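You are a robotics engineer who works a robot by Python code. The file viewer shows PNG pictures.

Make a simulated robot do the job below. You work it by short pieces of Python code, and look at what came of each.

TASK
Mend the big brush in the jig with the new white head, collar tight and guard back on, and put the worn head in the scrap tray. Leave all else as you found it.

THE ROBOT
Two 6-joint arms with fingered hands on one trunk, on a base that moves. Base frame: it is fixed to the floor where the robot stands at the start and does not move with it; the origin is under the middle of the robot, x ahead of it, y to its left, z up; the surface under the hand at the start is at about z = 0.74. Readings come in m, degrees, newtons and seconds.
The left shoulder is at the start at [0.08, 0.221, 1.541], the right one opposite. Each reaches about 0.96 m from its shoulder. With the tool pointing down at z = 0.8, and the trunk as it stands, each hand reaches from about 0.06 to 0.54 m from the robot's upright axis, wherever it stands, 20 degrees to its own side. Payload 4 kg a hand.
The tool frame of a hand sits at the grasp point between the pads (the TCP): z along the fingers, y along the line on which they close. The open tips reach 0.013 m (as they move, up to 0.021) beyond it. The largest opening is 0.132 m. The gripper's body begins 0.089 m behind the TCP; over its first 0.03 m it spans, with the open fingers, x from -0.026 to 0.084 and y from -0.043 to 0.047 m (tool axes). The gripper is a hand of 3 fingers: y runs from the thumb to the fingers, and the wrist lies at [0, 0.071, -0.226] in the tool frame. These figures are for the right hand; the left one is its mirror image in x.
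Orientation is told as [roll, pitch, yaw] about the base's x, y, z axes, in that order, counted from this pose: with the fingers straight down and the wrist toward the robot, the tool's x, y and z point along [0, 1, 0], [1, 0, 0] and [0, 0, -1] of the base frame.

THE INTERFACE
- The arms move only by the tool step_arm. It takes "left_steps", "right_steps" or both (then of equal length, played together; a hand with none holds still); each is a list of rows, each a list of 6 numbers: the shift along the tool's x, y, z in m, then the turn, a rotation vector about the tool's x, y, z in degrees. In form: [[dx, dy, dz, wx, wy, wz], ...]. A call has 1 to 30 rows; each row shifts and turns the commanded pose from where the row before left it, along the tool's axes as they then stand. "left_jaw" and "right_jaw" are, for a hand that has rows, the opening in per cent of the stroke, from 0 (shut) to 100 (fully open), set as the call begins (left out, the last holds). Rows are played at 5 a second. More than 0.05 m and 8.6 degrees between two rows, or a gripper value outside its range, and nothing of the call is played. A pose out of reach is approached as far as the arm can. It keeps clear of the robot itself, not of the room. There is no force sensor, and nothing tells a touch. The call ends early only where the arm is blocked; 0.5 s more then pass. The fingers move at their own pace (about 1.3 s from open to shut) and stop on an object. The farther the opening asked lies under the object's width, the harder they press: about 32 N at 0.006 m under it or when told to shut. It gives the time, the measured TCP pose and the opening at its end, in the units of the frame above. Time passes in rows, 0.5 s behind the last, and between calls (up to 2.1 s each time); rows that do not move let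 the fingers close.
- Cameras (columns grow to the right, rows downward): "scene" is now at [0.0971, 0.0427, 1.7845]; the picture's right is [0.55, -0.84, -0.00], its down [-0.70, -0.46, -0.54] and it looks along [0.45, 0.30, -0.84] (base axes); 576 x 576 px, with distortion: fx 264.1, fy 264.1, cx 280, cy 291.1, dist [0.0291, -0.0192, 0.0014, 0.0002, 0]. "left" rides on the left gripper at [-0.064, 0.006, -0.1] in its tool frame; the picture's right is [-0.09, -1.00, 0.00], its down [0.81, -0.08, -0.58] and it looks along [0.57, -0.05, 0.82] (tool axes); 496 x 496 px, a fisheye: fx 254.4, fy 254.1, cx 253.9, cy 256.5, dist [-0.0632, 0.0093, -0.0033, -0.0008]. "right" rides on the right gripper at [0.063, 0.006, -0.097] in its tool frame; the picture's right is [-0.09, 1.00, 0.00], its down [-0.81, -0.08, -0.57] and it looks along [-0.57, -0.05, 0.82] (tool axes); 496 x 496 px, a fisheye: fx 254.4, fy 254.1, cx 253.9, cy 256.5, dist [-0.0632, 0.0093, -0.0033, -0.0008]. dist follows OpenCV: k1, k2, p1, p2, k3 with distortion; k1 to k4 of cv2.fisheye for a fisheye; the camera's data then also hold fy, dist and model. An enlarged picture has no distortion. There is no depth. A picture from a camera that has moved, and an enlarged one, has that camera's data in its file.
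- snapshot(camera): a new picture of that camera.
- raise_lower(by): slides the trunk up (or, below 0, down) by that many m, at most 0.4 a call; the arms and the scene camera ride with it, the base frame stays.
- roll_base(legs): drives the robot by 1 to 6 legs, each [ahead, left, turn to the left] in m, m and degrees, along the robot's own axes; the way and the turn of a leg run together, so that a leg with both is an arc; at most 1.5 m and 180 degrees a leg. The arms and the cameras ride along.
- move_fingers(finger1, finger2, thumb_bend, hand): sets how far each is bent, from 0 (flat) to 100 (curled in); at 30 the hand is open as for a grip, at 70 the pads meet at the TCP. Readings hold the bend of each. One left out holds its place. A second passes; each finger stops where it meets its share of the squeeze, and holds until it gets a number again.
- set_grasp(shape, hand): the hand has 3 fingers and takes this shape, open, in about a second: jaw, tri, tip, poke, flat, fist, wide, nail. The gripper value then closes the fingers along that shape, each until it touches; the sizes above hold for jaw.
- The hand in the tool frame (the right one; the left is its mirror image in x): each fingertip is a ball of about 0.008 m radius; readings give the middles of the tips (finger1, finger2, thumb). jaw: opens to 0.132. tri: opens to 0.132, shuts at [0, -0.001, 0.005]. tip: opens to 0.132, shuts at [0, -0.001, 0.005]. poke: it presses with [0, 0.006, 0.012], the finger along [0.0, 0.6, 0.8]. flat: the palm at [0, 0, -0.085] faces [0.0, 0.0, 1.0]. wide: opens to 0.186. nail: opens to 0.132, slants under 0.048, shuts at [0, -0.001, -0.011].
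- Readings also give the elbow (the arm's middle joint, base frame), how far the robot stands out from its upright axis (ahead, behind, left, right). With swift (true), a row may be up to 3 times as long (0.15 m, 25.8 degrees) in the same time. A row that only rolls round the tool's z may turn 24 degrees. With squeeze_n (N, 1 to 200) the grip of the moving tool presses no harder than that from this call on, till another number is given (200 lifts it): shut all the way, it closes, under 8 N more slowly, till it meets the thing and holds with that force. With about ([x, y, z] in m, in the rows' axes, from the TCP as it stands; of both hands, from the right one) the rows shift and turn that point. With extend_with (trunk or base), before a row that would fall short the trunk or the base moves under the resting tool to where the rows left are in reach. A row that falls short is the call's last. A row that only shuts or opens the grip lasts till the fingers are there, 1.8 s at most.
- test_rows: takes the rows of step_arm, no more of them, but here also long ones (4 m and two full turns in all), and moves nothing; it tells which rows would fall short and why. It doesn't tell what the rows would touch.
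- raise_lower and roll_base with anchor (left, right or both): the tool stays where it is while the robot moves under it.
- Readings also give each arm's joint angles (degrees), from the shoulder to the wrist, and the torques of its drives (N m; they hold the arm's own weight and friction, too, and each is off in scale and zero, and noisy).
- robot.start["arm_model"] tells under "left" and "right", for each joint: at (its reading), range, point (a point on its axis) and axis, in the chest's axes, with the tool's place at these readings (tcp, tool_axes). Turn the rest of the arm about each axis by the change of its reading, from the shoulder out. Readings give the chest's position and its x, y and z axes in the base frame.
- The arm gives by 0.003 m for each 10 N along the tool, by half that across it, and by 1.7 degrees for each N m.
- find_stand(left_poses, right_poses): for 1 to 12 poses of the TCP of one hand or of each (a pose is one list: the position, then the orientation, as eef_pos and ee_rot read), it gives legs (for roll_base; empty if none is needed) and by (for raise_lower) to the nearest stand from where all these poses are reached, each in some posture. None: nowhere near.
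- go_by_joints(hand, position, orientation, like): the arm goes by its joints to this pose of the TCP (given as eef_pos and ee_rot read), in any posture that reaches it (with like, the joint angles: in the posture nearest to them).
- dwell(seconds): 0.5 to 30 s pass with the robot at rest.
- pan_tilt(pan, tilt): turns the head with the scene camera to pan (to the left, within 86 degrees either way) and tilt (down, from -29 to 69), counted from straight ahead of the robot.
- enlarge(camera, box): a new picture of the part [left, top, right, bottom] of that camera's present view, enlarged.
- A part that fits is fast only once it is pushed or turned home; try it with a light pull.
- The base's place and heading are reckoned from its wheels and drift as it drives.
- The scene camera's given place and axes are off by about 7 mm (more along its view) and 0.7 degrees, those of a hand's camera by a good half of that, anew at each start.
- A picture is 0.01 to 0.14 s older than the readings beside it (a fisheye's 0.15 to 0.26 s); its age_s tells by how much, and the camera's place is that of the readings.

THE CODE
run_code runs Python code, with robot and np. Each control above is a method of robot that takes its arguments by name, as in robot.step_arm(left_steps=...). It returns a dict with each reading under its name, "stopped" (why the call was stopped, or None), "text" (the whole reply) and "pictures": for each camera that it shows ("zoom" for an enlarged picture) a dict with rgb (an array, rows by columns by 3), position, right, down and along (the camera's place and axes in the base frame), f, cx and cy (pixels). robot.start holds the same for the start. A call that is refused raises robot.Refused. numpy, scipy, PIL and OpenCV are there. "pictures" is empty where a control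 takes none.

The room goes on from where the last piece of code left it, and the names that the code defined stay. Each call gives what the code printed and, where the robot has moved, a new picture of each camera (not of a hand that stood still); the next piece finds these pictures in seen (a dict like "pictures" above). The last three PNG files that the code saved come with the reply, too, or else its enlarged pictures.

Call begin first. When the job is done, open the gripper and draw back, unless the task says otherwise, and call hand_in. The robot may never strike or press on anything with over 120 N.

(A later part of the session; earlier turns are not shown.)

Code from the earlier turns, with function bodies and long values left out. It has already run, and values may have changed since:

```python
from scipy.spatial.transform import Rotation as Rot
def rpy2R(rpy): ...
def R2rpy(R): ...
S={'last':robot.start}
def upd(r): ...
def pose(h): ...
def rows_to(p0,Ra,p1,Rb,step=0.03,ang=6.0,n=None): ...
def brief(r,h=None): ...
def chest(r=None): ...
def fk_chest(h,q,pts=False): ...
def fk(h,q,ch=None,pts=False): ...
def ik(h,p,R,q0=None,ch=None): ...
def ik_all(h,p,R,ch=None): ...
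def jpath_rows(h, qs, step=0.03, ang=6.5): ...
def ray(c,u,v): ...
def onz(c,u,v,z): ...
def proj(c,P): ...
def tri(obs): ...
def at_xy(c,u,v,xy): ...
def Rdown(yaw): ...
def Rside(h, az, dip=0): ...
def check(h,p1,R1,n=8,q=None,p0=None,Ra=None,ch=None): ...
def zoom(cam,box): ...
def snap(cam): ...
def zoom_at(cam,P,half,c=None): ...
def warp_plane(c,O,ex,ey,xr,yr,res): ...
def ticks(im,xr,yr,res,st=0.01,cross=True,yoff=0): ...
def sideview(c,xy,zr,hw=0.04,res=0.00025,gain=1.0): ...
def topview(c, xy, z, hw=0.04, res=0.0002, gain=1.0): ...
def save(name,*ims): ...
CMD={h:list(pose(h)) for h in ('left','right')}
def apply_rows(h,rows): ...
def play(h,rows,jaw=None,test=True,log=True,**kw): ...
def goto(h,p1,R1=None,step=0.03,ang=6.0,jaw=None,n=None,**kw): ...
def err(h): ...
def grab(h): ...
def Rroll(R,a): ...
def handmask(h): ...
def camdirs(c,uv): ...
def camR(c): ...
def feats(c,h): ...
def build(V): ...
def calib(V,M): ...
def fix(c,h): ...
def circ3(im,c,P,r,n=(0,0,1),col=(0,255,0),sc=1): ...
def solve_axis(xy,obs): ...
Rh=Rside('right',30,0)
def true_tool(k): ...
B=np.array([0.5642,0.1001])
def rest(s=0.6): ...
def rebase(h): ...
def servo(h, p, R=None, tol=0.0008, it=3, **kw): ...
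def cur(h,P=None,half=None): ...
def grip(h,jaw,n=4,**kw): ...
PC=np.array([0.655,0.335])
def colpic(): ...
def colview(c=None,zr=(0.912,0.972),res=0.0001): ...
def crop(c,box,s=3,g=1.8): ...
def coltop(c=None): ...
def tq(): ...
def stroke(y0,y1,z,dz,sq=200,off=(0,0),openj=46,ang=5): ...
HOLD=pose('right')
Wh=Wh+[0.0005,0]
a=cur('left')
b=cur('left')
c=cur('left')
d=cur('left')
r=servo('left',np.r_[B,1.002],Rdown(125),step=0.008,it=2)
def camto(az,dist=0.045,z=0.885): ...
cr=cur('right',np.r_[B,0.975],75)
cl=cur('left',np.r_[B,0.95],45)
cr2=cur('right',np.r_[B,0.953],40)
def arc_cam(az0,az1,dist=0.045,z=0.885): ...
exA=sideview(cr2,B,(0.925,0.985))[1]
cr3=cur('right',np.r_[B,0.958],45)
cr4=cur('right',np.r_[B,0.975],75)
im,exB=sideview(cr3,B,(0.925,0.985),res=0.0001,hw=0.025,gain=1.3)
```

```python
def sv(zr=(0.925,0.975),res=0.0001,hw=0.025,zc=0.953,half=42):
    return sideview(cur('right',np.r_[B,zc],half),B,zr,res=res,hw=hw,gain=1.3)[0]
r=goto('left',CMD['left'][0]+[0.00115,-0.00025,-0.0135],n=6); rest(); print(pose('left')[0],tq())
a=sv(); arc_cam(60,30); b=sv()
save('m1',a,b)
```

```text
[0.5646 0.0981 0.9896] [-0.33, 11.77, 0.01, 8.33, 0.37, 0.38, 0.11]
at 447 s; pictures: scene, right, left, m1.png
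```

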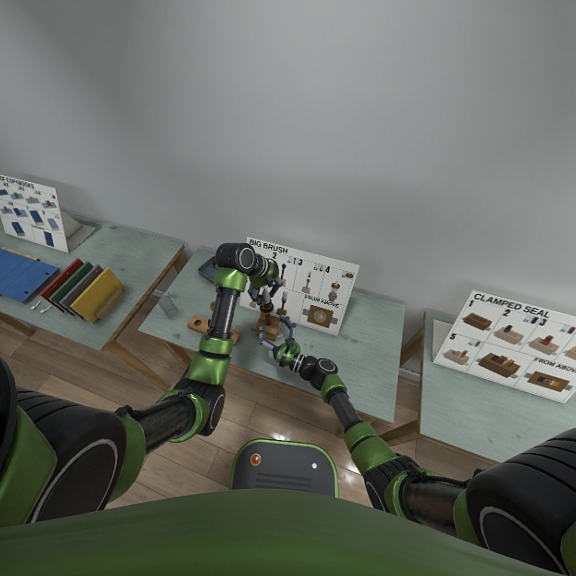

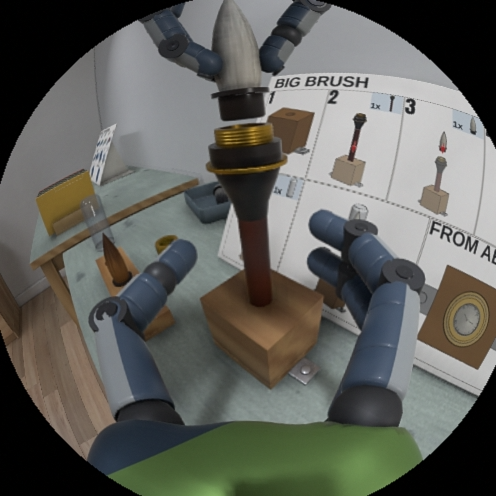

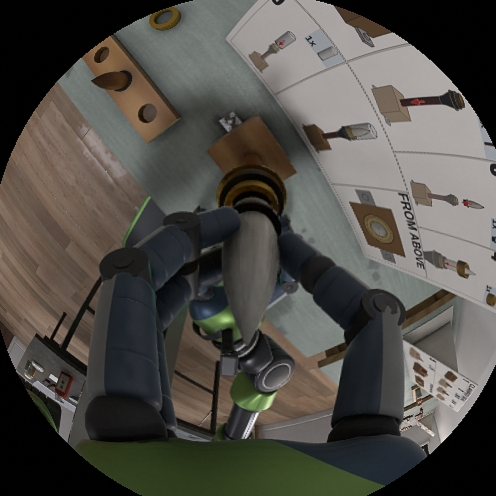

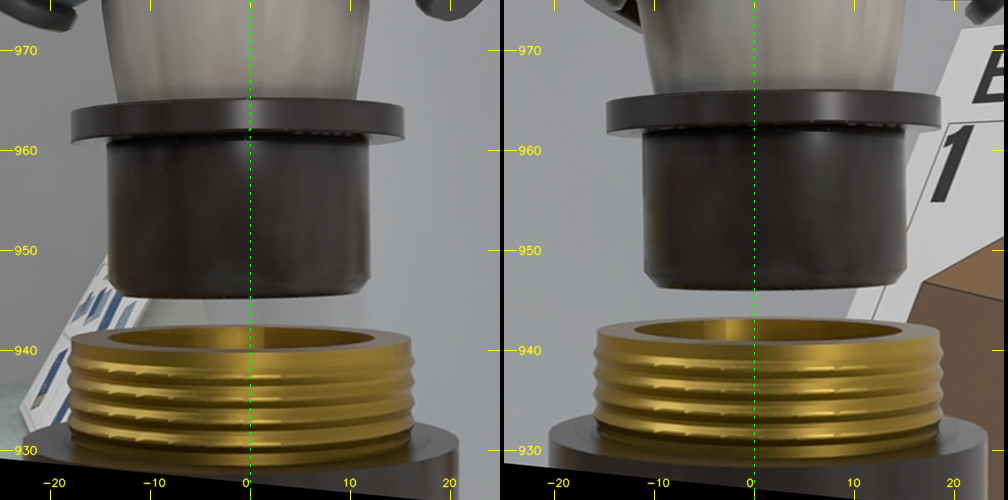

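```python
r=goto('left',CMD['left'][0]+[0.0010,0.0015,-0.0015],n=3); rest(); print(pose('left')[0],tq())
b=sv(); arc_cam(30,60); a=sv()
save('m1',a,b)
```

```text
[0.5667 0.1003 0.9895] [-0.39, 12.08, 0.17, 8.36, 0.35, 0.39, 0.11]
at 451 s; pictures: scene, right, m1.png
```

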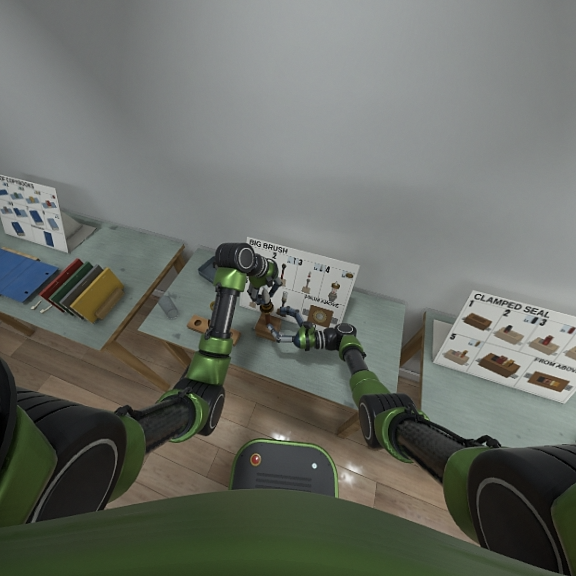

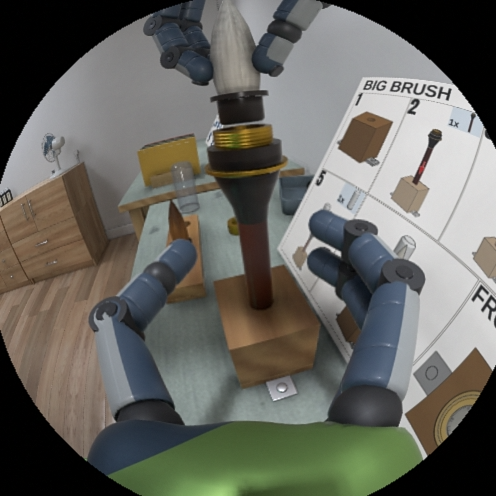

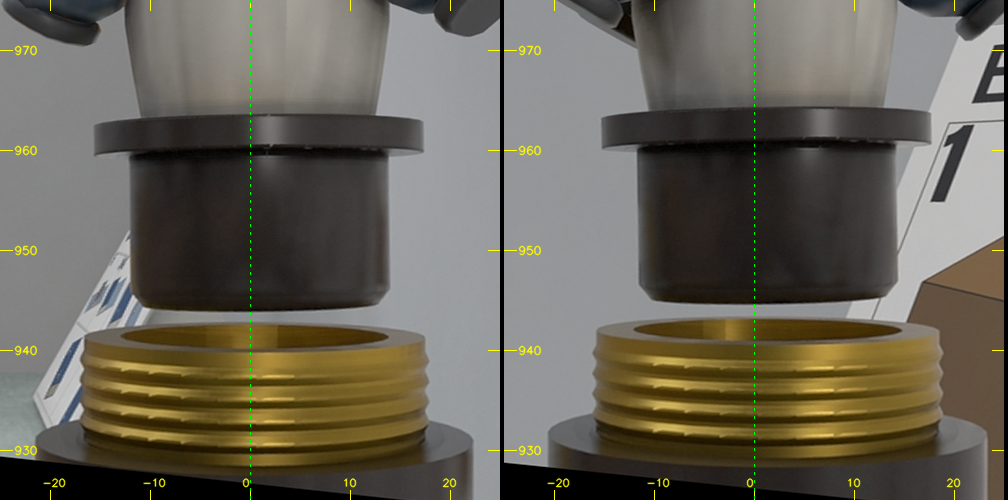

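```python
r=goto('left',CMD['left'][0]+[-0.0007,-0.0004,-0.001],n=2)
r=goto('left',CMD['left'][0]+[0,0,-0.006],n=6); rest(); print(pose('left')[0],tq()); a=sv()
r=goto('left',CMD['left'][0]+[0,0,-0.007],n=6); rest(); print(pose('left')[0],tq()); b=sv()
save('m1',a,b)
```

```text
[0.5657 0.099  0.9813] [-0.36, 11.9, 0.13, 8.38, 0.33, 0.36, 0.09]
[0.5667 0.1003 0.9734] [-0.03, 12.11, -0.04, 8.41, 0.11, 0.51, -0.05]
at 456 s; pictures: scene, left, m1.png
```

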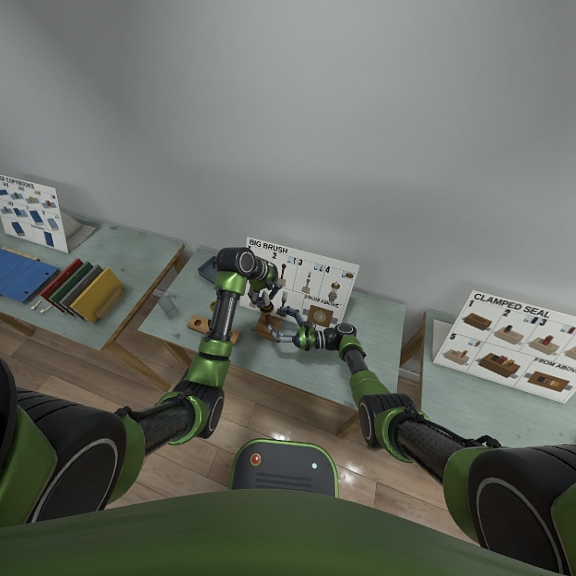

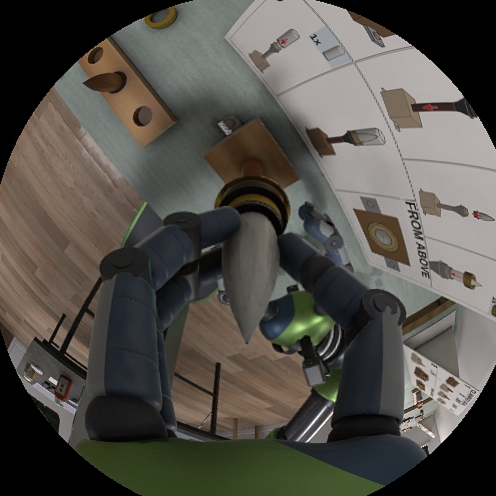

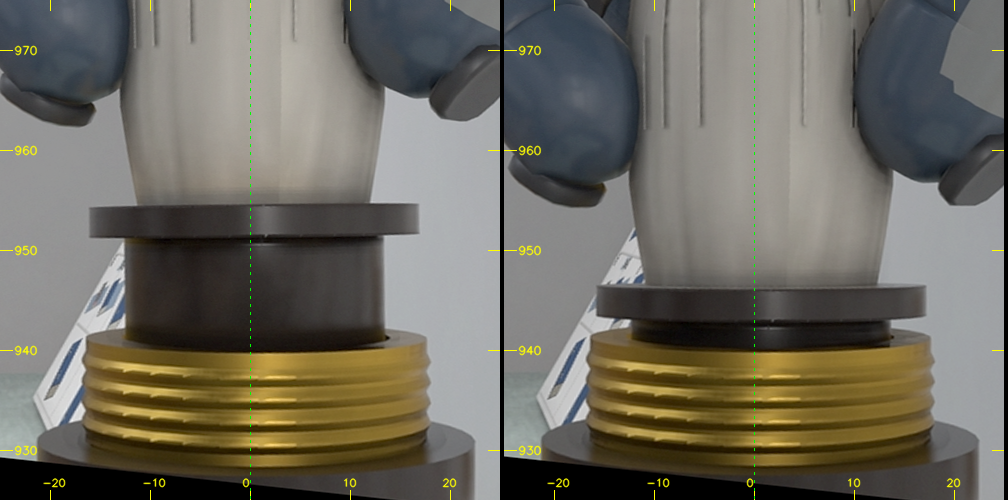

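```python
r=goto('left',CMD['left'][0]+[0,0,-0.0048],n=6); rest(); print(pose('left')[0],tq()); a=sv()
r=grip('left',22,n=4); r=grip('left',40,n=3); b=sv()
r=goto('left',CMD['left'][0]+[0,0,0.09],step=0.012); rest()
arc_cam(60,30); c=sv()
TIPV=cur('right',np.r_[B,0.98],75)
save('m1',a,b,c)
save('m2',sideview(TIPV,B,(0.91,1.04),res=0.00018,hw=0.03,gain=1.3)[0])
```

```text
[0.566  0.0988 0.9704] [0.24, 9.94, 0.11, 6.91, -0.05, 0.1, 0.02]
at 467 s; pictures: scene, right, left, m1.png, m2.png
```

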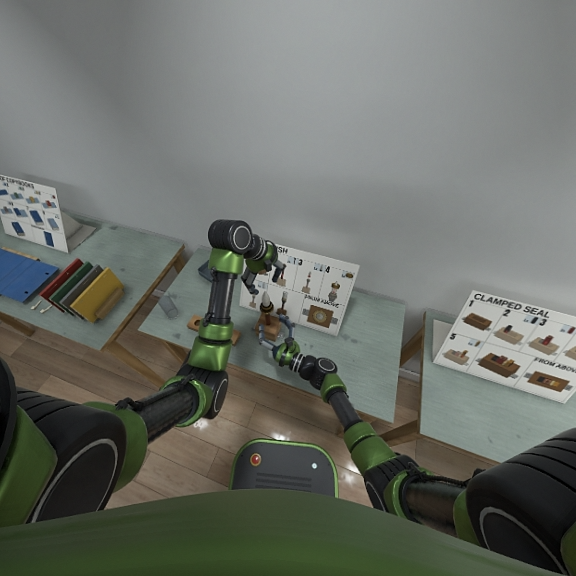

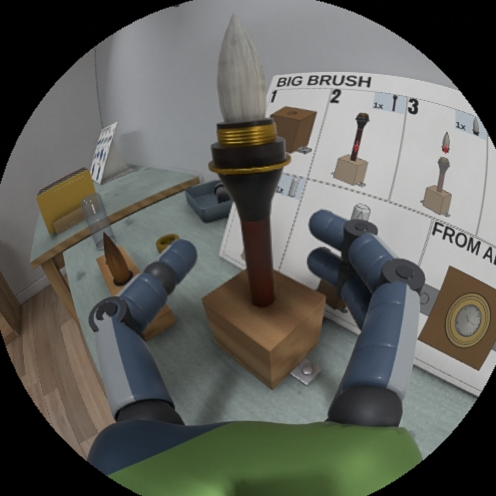

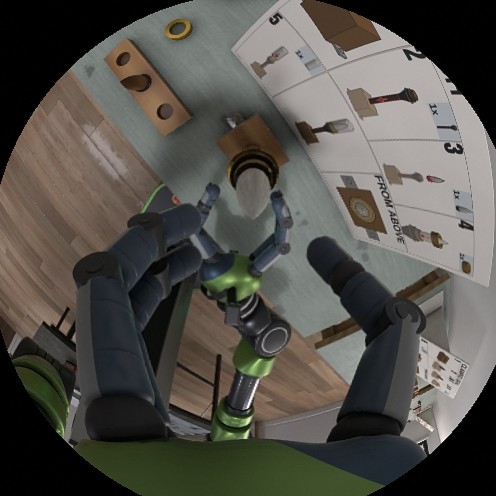

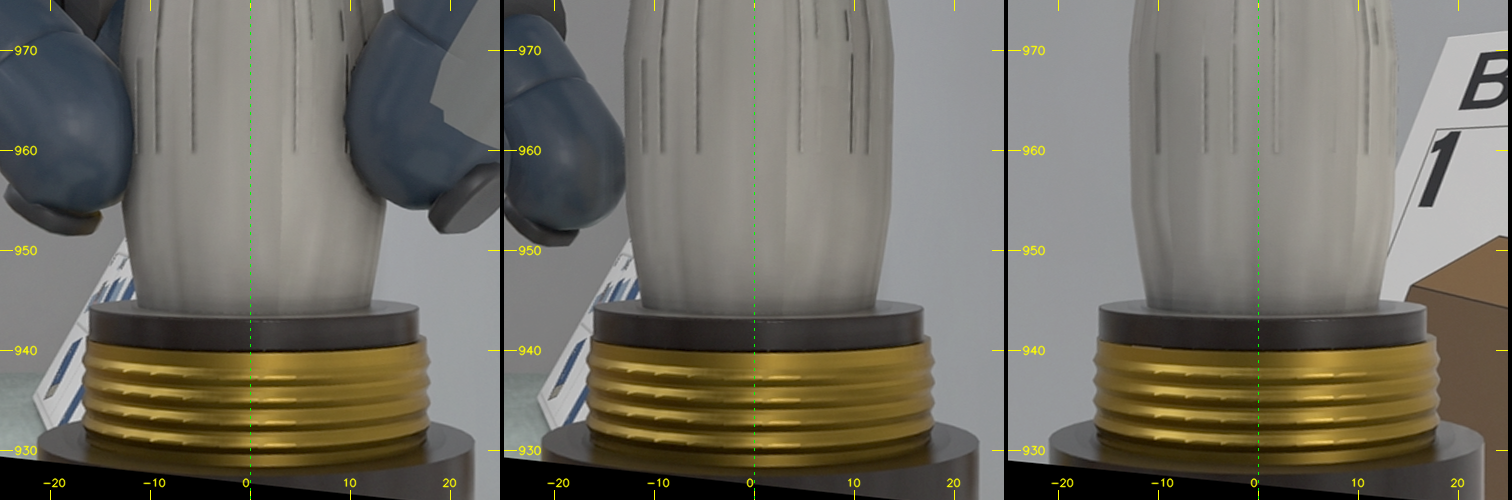

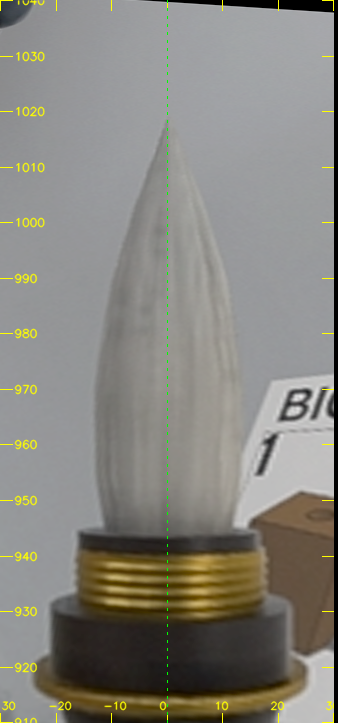

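```python
rebase('left')
r=goto('left',np.r_[0.60,0.25,1.05],Rdown(155),step=0.03,jaw=46)
r=goto('left',np.r_[PC,0.92],Rdown(165),step=0.03)
PC2=PC+[0.0005,0.0013]
r=goto('left',np.r_[PC2,0.80],Rdown(165),step=0.02); rest()
r=servo('left',np.r_[PC2,0.7565],Rdown(165),step=0.008,it=2); brief(r,'left')
a=cur('left')
r=grip('left',34,n=4); r=grip('left',0,n=6,squeeze_n=20); print(r['left_grip_width'],r['left_fingertips']); b=cur('left')
CG=pose('left')
r=goto('left',CMD['left'][0]+[0,0,0.04],step=0.008); rest(); c=cur('left')
save('m1',*[crop(i,(170,150,340,330),2.6,1.4) for i in (a,b,c)])
```

```text
left pos [0.6567, 0.3372, 0.7572] rot [0.1, 0.4, 165.0] w 0.0598 j [14.9, 27.7, 0.0, 44.1, 30.7, -39.4, 131.8] tq [-0.59, 15.17, 0.08, 8.0, 0.23, 0.32, 0.11]
t 478.8 stopped None
0.0352 [[-0.0126, 0.0256, 0.0044], [0.0118, 0.025, 0.0045], [0.0001, -0.0243, 0.003]]
at 486 s; pictures: scene, left, m1.png
```

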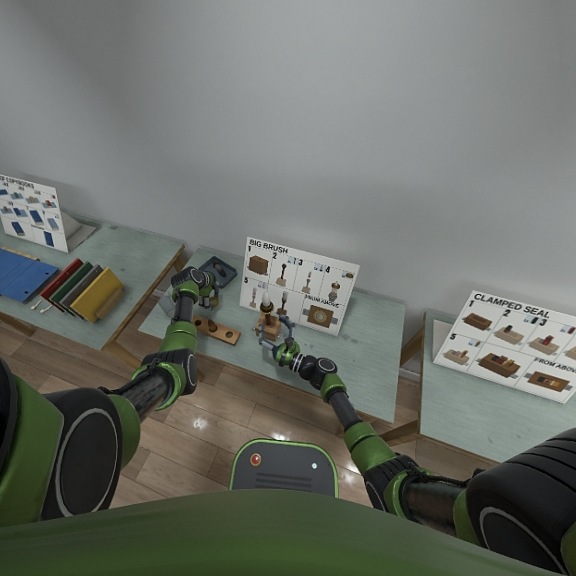

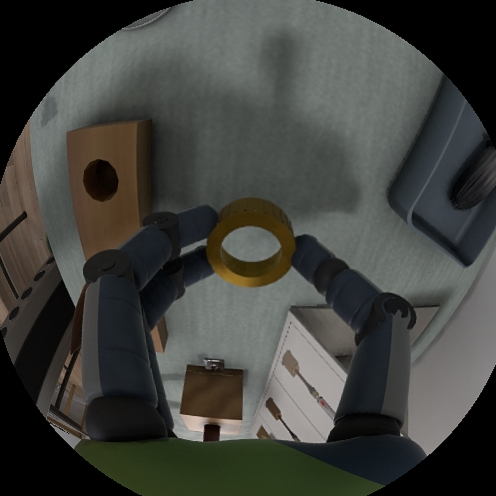

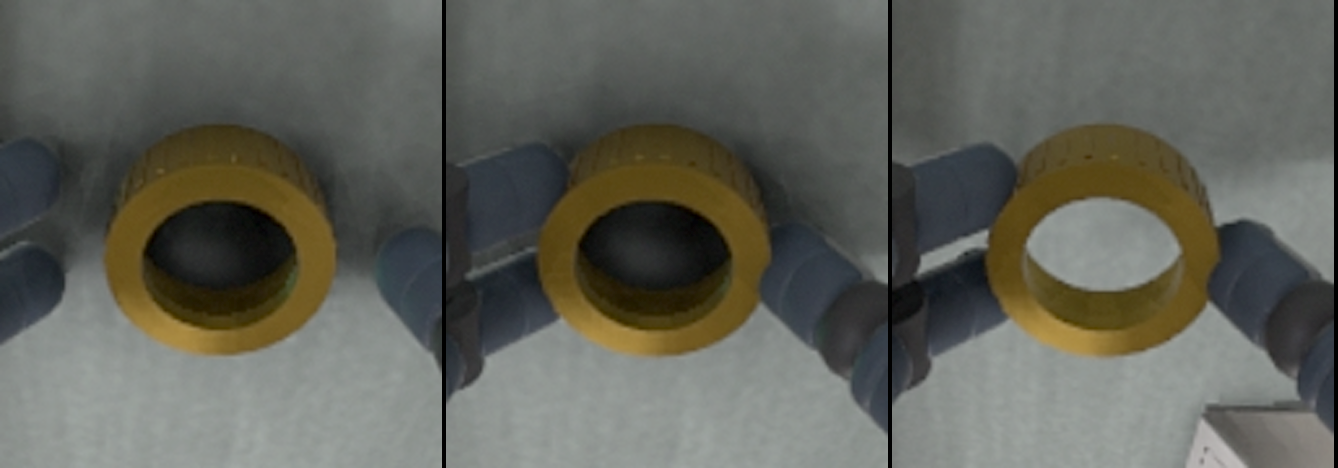

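```python
r=goto('left',np.r_[0.645,0.33,0.95],Rdown(162),step=0.03)
r=goto('left',np.r_[0.59,0.23,1.07],Rdown(152),step=0.025)
Rc=Rdown(150); offc=-0.0018*Rc[:2,1]
r=goto('left',np.r_[B+offc+[0.001,0],1.06],Rc,step=0.02); rest()
r=servo('left',np.r_[B+offc+[0.001,0],1.045],Rc,step=0.008,it=1); brief(r,'left')
cl=cur('left',np.r_[B,1.03],60)
r=goto('left',CMD['left'][0]+[0,0,-0.03],step=0.005); rest(); brief(r,'left')
a=sv(zr=(0.96,1.035),res=0.00012,hw=0.03,zc=0.99,half=55); arc_cam(30,60); b=sv(zr=(0.96,1.035),res=0.00012,hw=0.03,zc=0.99,half=55)
save('m1',a,b,cl['rgb'])
```

```text
left pos [0.5666, 0.0994, 1.0456] rot [0.0, 0.1, 149.9] w 0.0354 j [-11.5, 15.7, 0.0, 112.6, 11.7, -89.3, 165.5] tq [-0.29, 12.34, 0.13, 8.06, 0.12, 0.5, 0.1]
t 494.6 stopped None
left pos [0.5642, 0.0998, 1.017] rot [0.0, 0.1, 149.9] w 0.0354 j [-11.4, 13.3, 0.0, 110.5, 11.9, -85.0, 164.5] tq [-0.39, 11.58, 0.2, 8.19, 0.11, 0.63, 0.09]
t 496.4 stopped None
at 500 s; pictures: scene, right, left, m1.png
```

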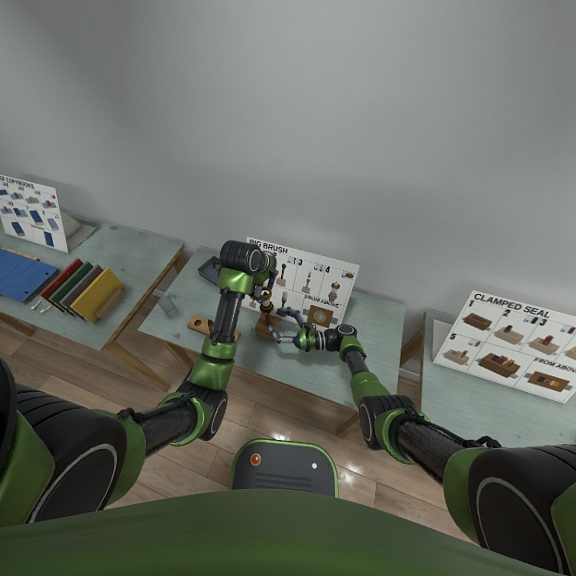

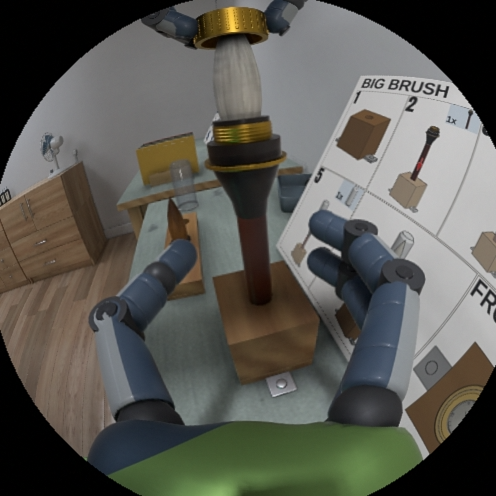

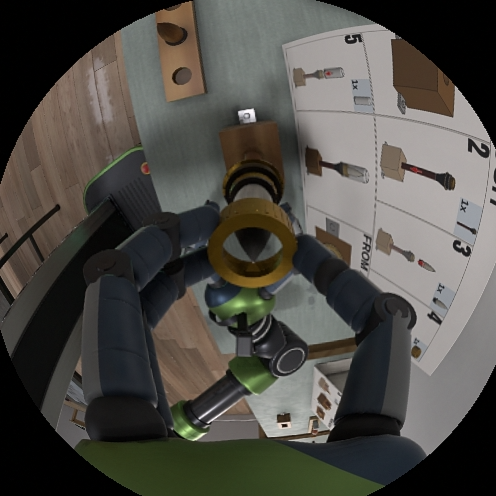

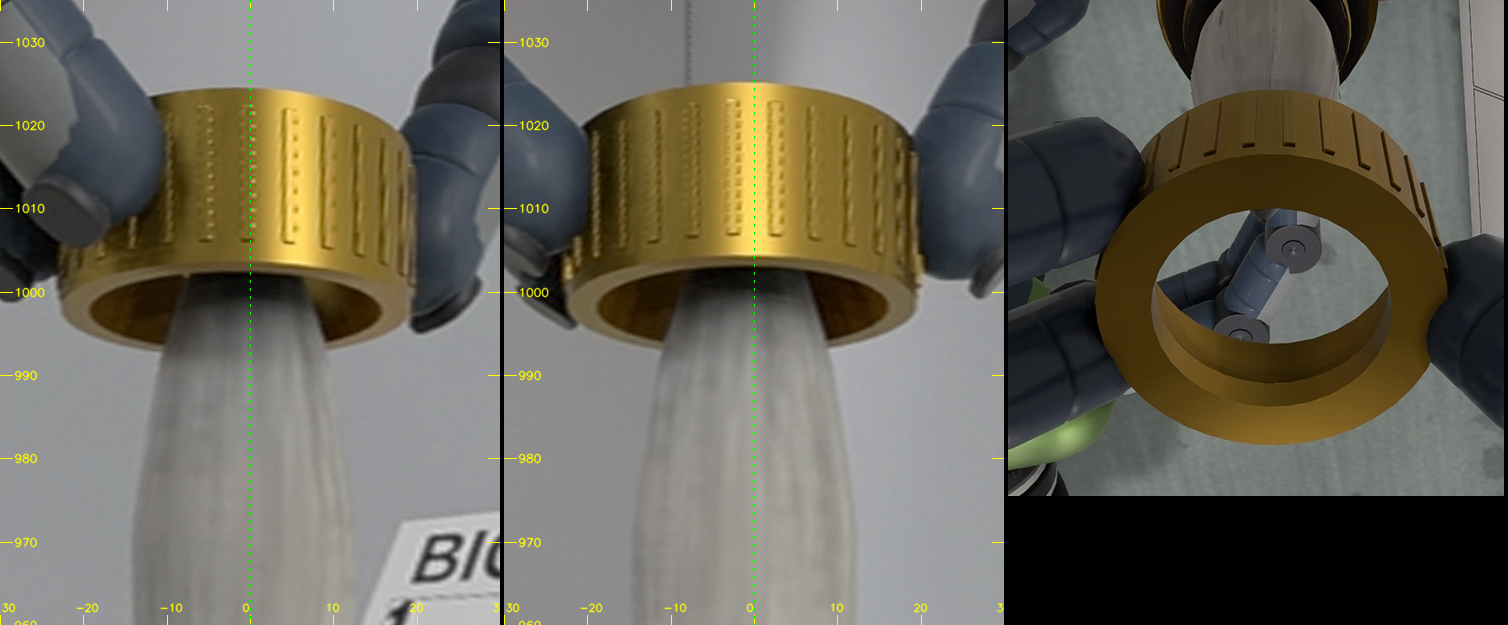

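```python
r=goto('left',CMD['left'][0]+[-0.0003,-0.0012,-0.02],step=0.004); rest(); print(pose('left')[0],tq())
r=goto('left',CMD['left'][0]+[0,0,-0.015],step=0.003); rest(); print(pose('left')[0],tq())
r=goto('left',CMD['left'][0]+[0,0,-0.014],step=0.003); rest(); print(pose('left')[0],tq())
b=sv(); arc_cam(60,30); a=sv()
save('m1',a,b)
```

```text
[0.5648 0.0986 0.9964] [-0.54, 11.54, 0.11, 8.81, 0.16, 0.51, 0.1]
[0.5666 0.0978 0.9809] [-0.56, 11.28, 0.05, 8.64, 0.14, 0.54, 0.11]
[0.5658 0.0971 0.9688] [-0.5, 11.53, -0.12, 8.73, 0.17, 0.59, 0.11]
at 509 s; pictures: scene, right, left, m1.png
```

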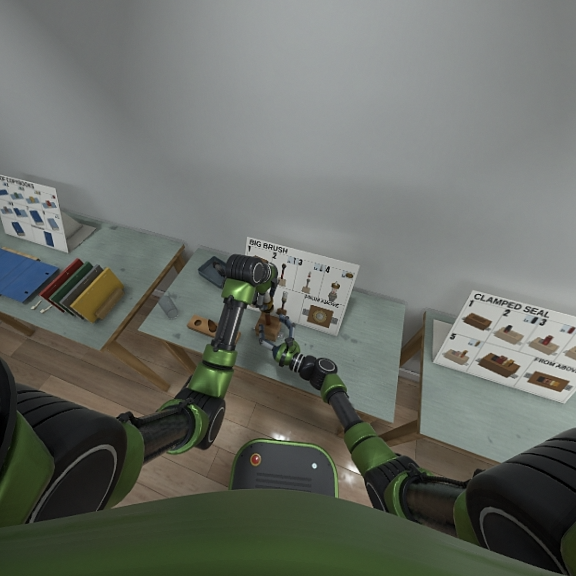

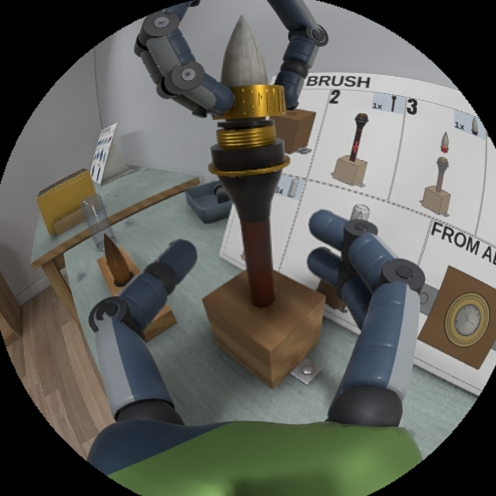

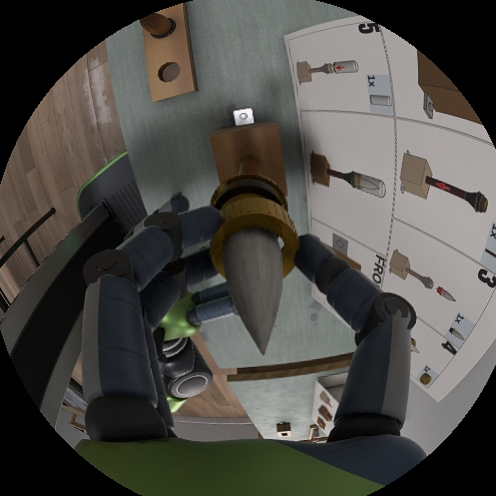

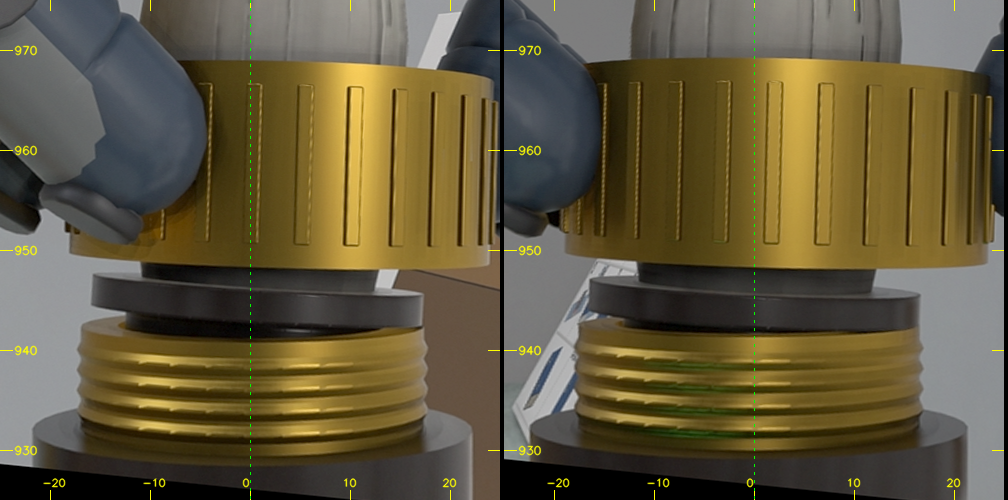

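```python
r=goto('left',CMD['left'][0]+[-0.00225,0.00175,0],n=4); rest(); print(pose('left')[0],tq())
a=sv(); arc_cam(30,60); b=sv()
save('m1',a,b)
```

```text
[0.5642 0.0996 0.9678] [-0.37, 11.42, 0.17, 8.6, 0.16, 0.53, 0.1]
at 513 s; pictures: scene, right, left, m1.png
```

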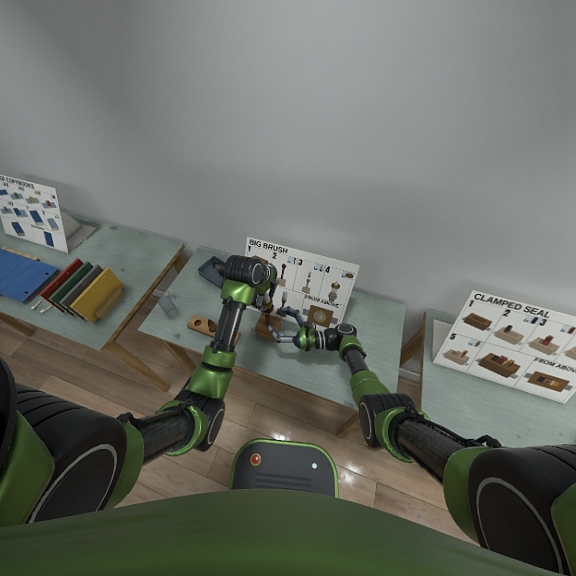

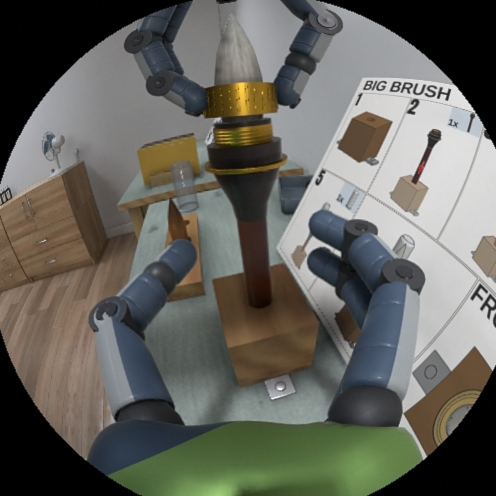

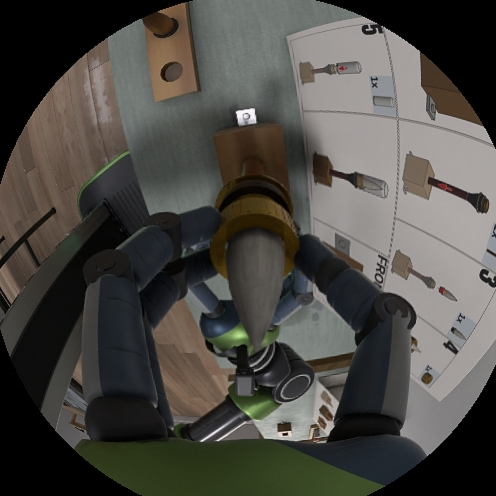

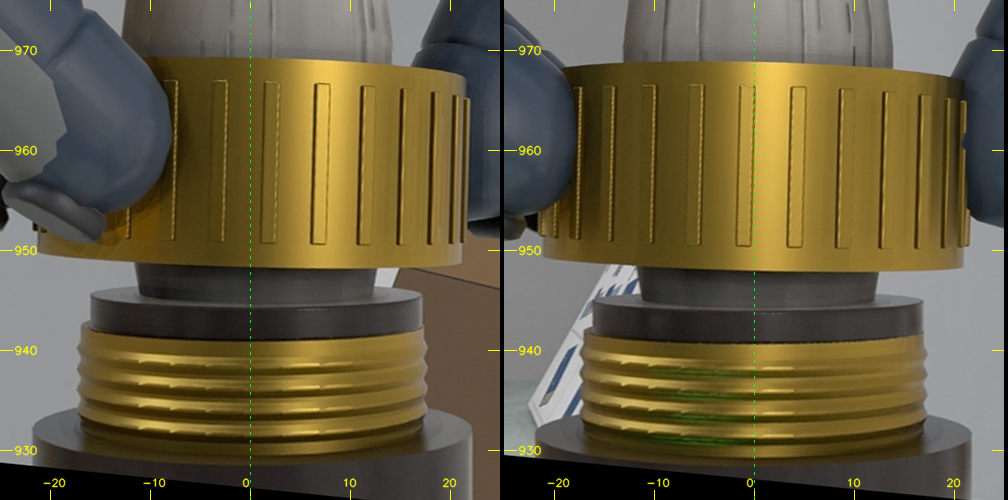

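```python
Rl=Rot.from_rotvec(np.radians(-1.1)*np.array([0.71,0.71,0])).as_matrix()@CMD['left'][1]
r=goto('left',CMD['left'][0]+[0,-0.0003,-0.004],Rl,n=4); rest(); print(pose('left')[0],tq()); a=sv()
r=goto('left',CMD['left'][0]+[0,0,-0.004],n=4); rest(); print(pose('left')[0],tq()); b=sv()
save('m1',a,b)
```

```text
[0.5637 0.1002 0.9622] [-0.39, 11.24, 0.13, 8.6, 0.22, 0.52, 0.11]
[0.565  0.0998 0.9605] [-0.2, 10.16, -0.02, 7.42, 0.01, 0.57, 0.06]
at 516 s; pictures: scene, left, m1.png
```

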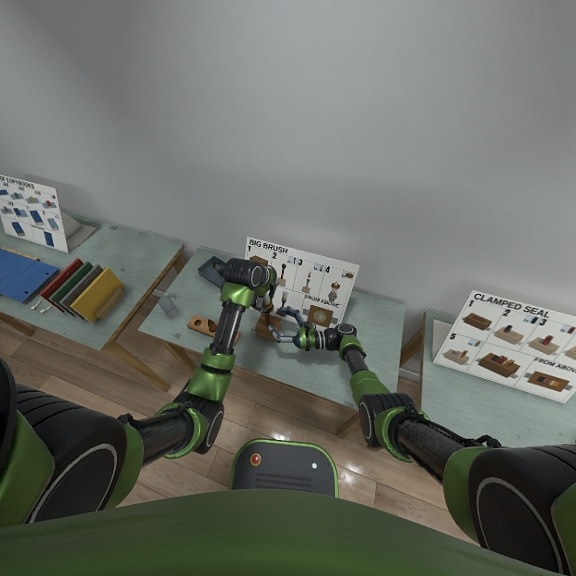

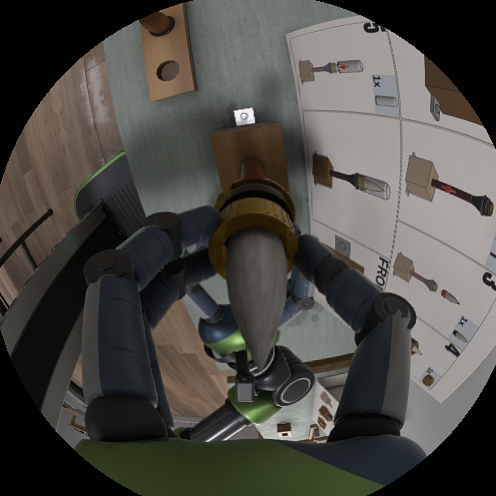

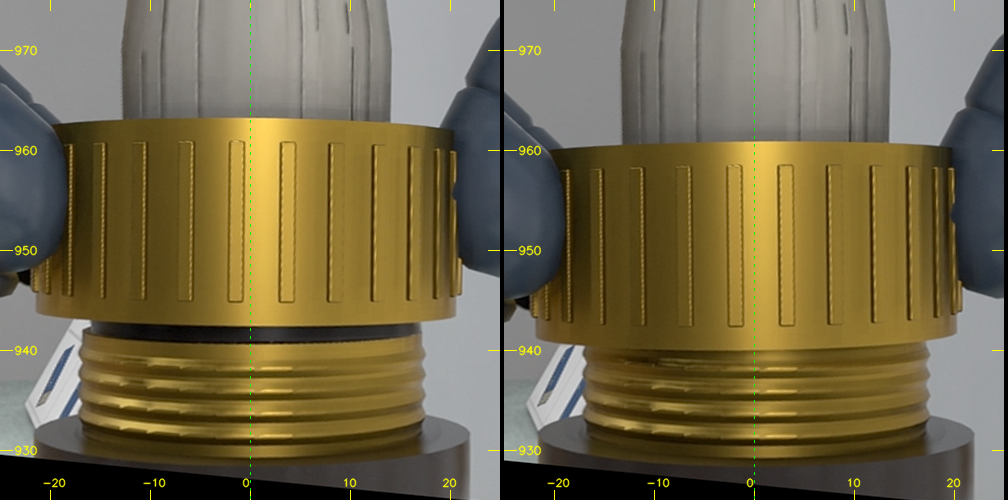

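```python
r=goto('left',CMD['left'][0]+[0.0007,-0.0004,0.002],n=3); rest(); print(pose('left')[0],tq()); b=sv()
arc_cam(60,30); a=sv()
save('m1',a,b)
```

```text
[0.5645 0.0996 0.9623] [-0.58, 10.93, 0.1, 8.89, 0.17, 0.53, 0.12]
at 520 s; pictures: scene, right, m1.png
```

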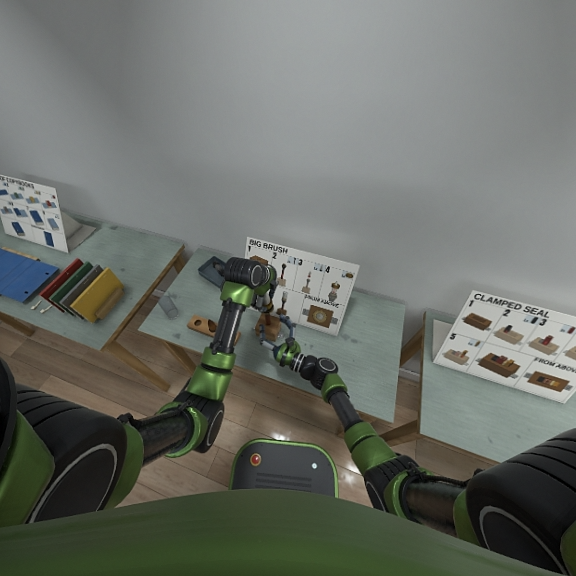

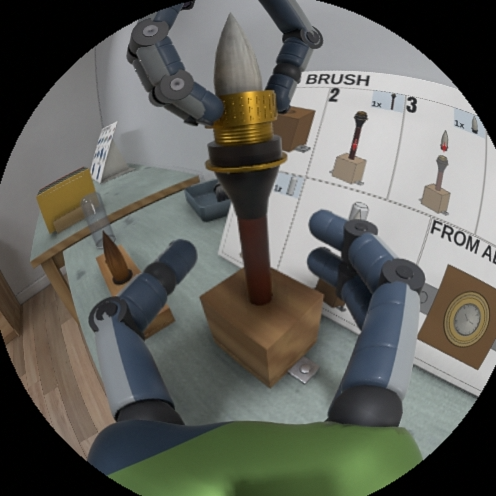

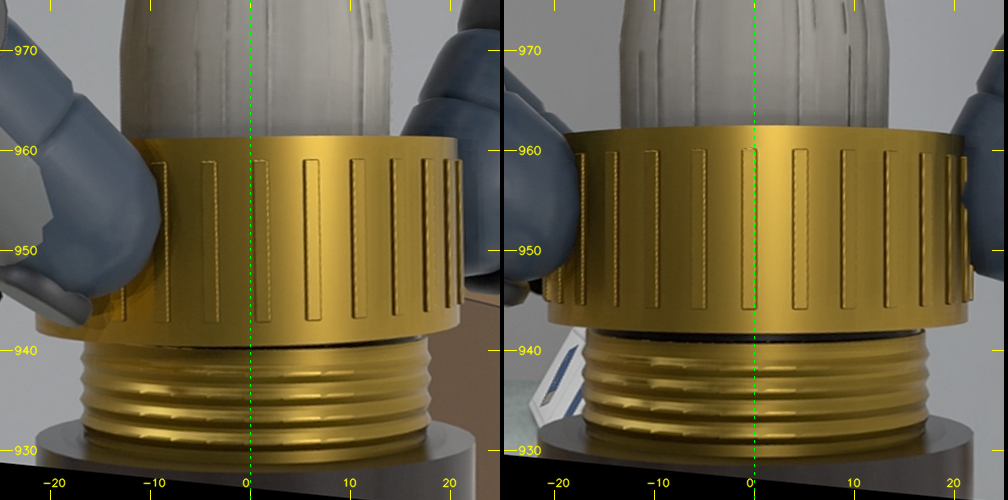

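```python
r=goto('left',CMD['left'][0]+[-0.0008,-0.0014,0],n=3); rest(); print(pose('left')[0],tq()); a=sv()
r=goto('left',CMD['left'][0]+[0,0,-0.0035],n=4); rest(); print(pose('left')[0],tq()); b=sv()
r=goto('left',CMD['left'][0]+[0,0,-0.002],n=3); rest(); print(pose('left')[0],tq()); c=sv()
save('m1',a,b,c)
```

```text
[0.5642 0.0986 0.9624] [-0.32, 11.09, 0.03, 8.74, 0.17, 0.53, 0.1]
[0.5637 0.0987 0.9593] [-0.61, 10.89, 0.03, 8.65, 0.21, 0.36, 0.15]
[0.5636 0.0973 0.9571] [-1.0, 8.49, 0.08, 7.27, 0.35, -0.02, 0.22]
at 525 s; pictures: scene, left, m1.png
```

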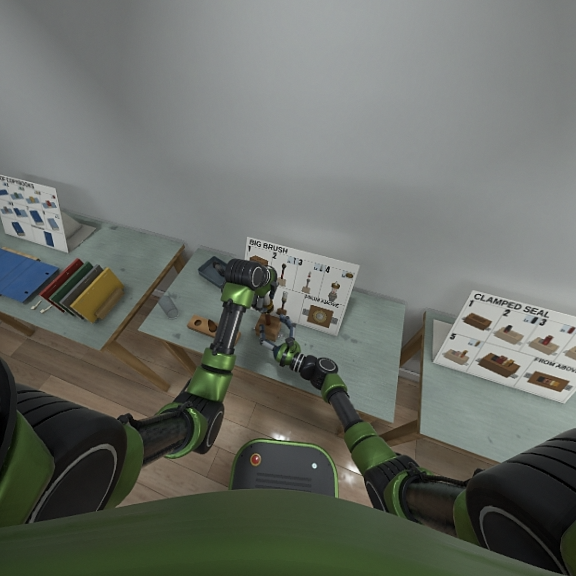

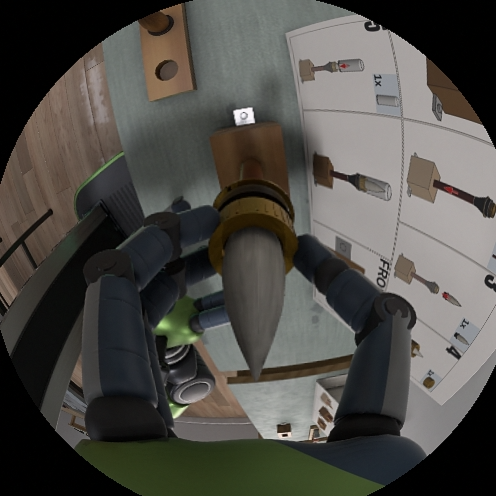

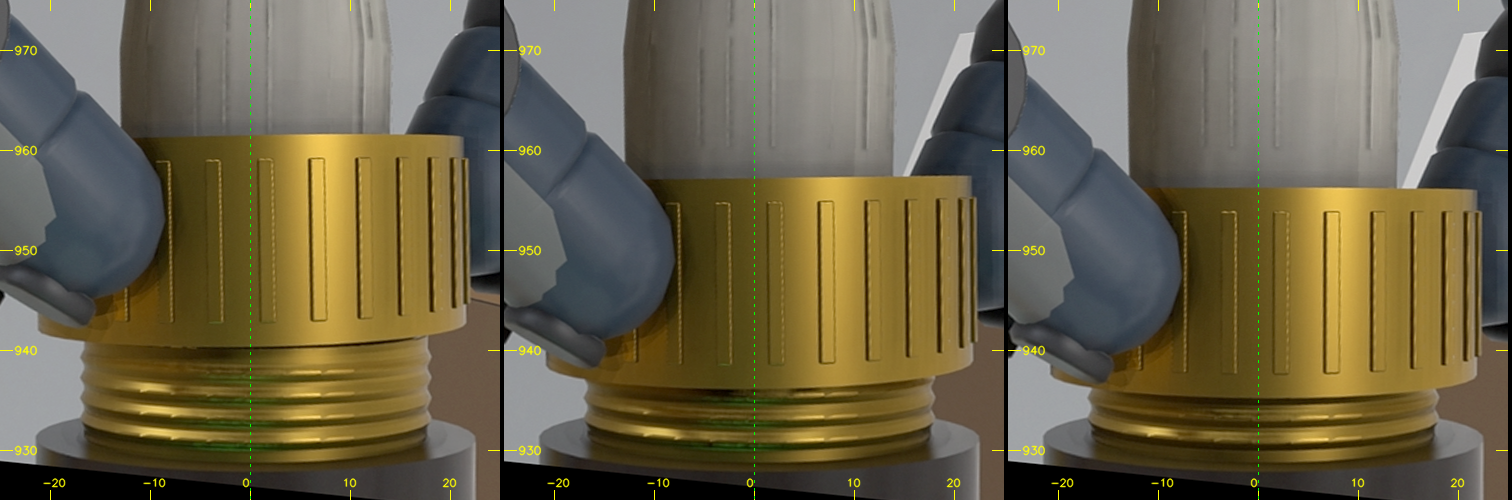

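```python
rebase('right')
r=goto('right',np.r_[B,0.849]-0.04*Rh[:,2],Rh,step=0.012)
r=servo('right',HOLD[0]+0.0008*Rh[:,1],HOLD[1],step=0.01,it=2); brief(r,'right')
r=grip('right',20); r=grip('right',0,squeeze_n=200); print(r['right_grip_width'],r['right_fingertips'])
CAMR=dict(colpic()); c0_=coltop(); print('start',c0_); ims=[colview(res=0.00012)]
p,R=CMD['left']; cen=p+0.0009*R[:,1]
rows=[];pp,RR=p,R
for a in np.linspace(0,-75,20)[1:]:
    Q=Rot.from_euler('z',a,degrees=True).as_matrix(); p1=cen+Q@(p-cen)+[0,0,a/360*0.002]; R1=Q@R
    rows+=rows_to(pp,RR,p1,R1,n=1); pp,RR=p1,R1
r=play('left',rows[:9]); rest(); print(pose('left')[0],S['last']['left_ee_rot'],tq(),coltop()); ims.append(colview(res=0.00012))
r=play('left',rows[9:]); rest(); print(pose('left')[0],S['last']['left_ee_rot'],tq(),coltop()); ims.append(colview(res=0.00012))
save('m1',*ims)
```

```text
right pos [0.5613, 0.0987, 0.8475] rot [89.8, 0.4, -59.8] w 0.0591 j [-24.4, 8.3, 0.0, 47.0, 119.1, -55.2, -43.7] tq [-0.45, 13.79, -0.11, 7.19, 0.5, -0.78, -0.02]
t 530.4 stopped None
0.0162 [[0.0125, 0.0149, 0.0053], [-0.0121, 0.0161, 0.0043], [-0.0007, -0.014, 0.0029]]
start [955.6  936.9  936.4  936.15 935.95 932.35 931.8  931.45 920.4  917.75]
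[0.5634 0.0974 0.9563] [-0.1, 1.1, 114.8] [-2.15, 9.19, 0.0, 6.72, 1.02, -0.32, 0.42] [955.55 936.85 936.45 936.35 935.8  932.45 931.9  931.6  920.5  917.85]
[0.563  0.0969 0.9561] [-0.2, 1.1, 75.3] [-3.76, 11.1, 0.13, 6.54, 1.57, 0.04, 0.13] [955.35 936.6  935.75 932.45 931.9  931.6  920.5  917.85]
at 541 s; pictures: scene, right, left, m1.png
```

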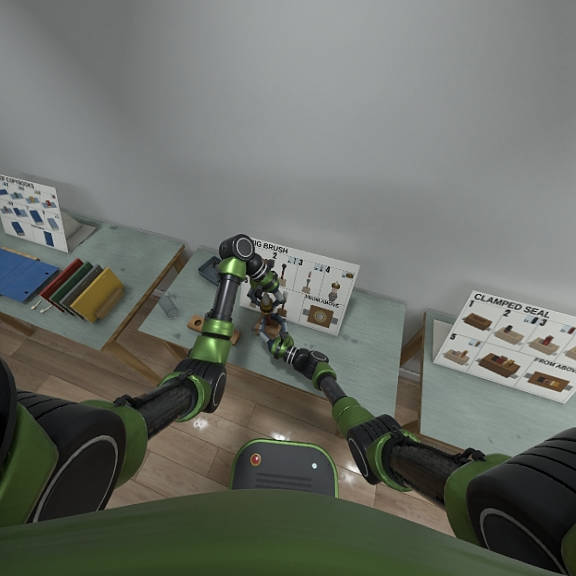

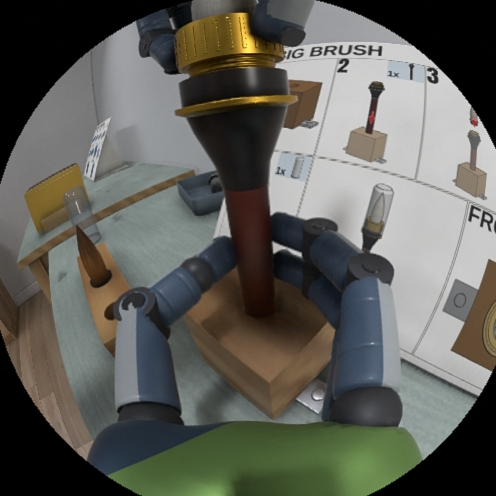

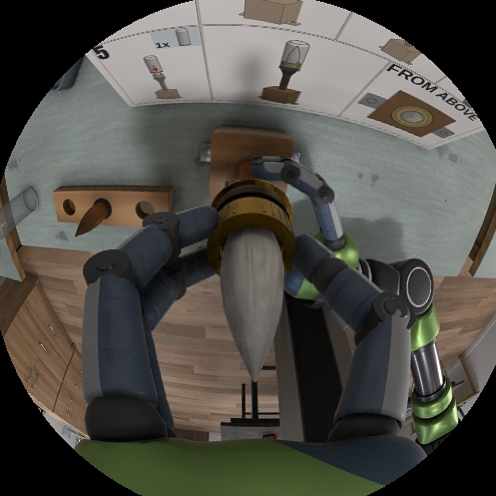

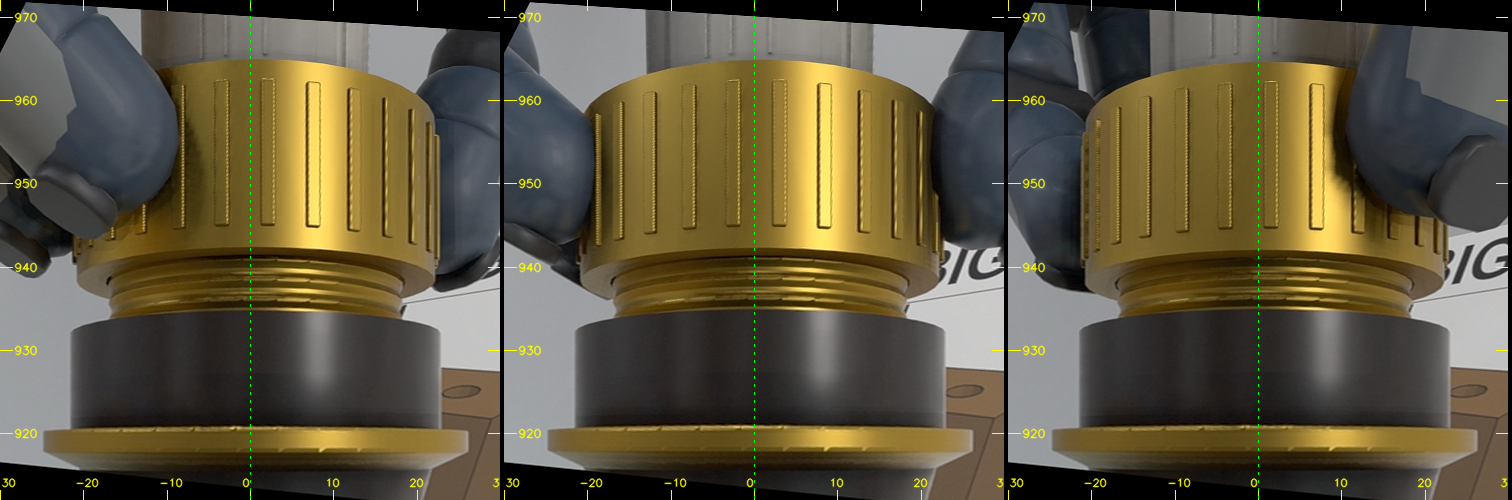

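```python
def gap():
    ct=coltop(); return round(ct[0]-ct[-1],2),ct[0]
TURN=75; ims=[]
g,top=gap()
for k in range(5):
    w,t0=stroke(154,74,top/1000+0.0008,-0.0008,sq=18); TURN+=80
    g1,top=gap(); print(TURN,w,pose('left')[0],S['last']['left_ee_rot'],t0,tq(),g1); ims.append(colview(res=0.00014))
    if g-g1<0.2: print('no advance'); break
    g=g1
save('m1',*ims[-4:])
```

```text
155 0.0348 [0.5645 0.0989 0.9558] [-0.1, 0.3, 74.0] [-1.15, 9.7, -0.04, 8.05, 0.42, 0.1, 0.22] [0.46, 12.81, 0.03, 8.42, 0.3, -1.1, 0.52] 36.95
235 0.0356 [0.5645 0.1003 0.9544] [0.0, -0.1, 74.0] [-0.8, 11.13, 0.17, 9.14, 0.31, 0.39, 0.16] [-0.78, 13.8, -0.03, 8.49, 0.83, -0.85, 0.44] 36.55
315 0.0358 [0.5662 0.0999 0.953 ] [0.1, 0.1, 73.9] [-0.17, 11.39, -0.14, 9.27, 0.06, 0.58, 0.1] [-0.23, 11.08, 0.06, 6.81, 0.43, -1.37, 0.66] 36.1
395 0.0344 [0.5642 0.099  0.953 ] [0.0, 0.1, 73.6] [-0.08, 11.63, 0.11, 9.07, -0.02, 0.53, 0.0] [1.32, 15.03, 0.0, 8.91, -0.06, -0.33, 0.16] 35.6
475 0.0358 [0.5633 0.0999 0.9518] [0.0, -0.1, 73.8] [0.43, 10.66, 0.21, 9.47, -0.22, 0.03, 0.03] [1.12, 14.85, 0.12, 8.59, 0.0, 0.1, 0.03] 35.15
at 606 s; pictures: scene, left, m1.png
```

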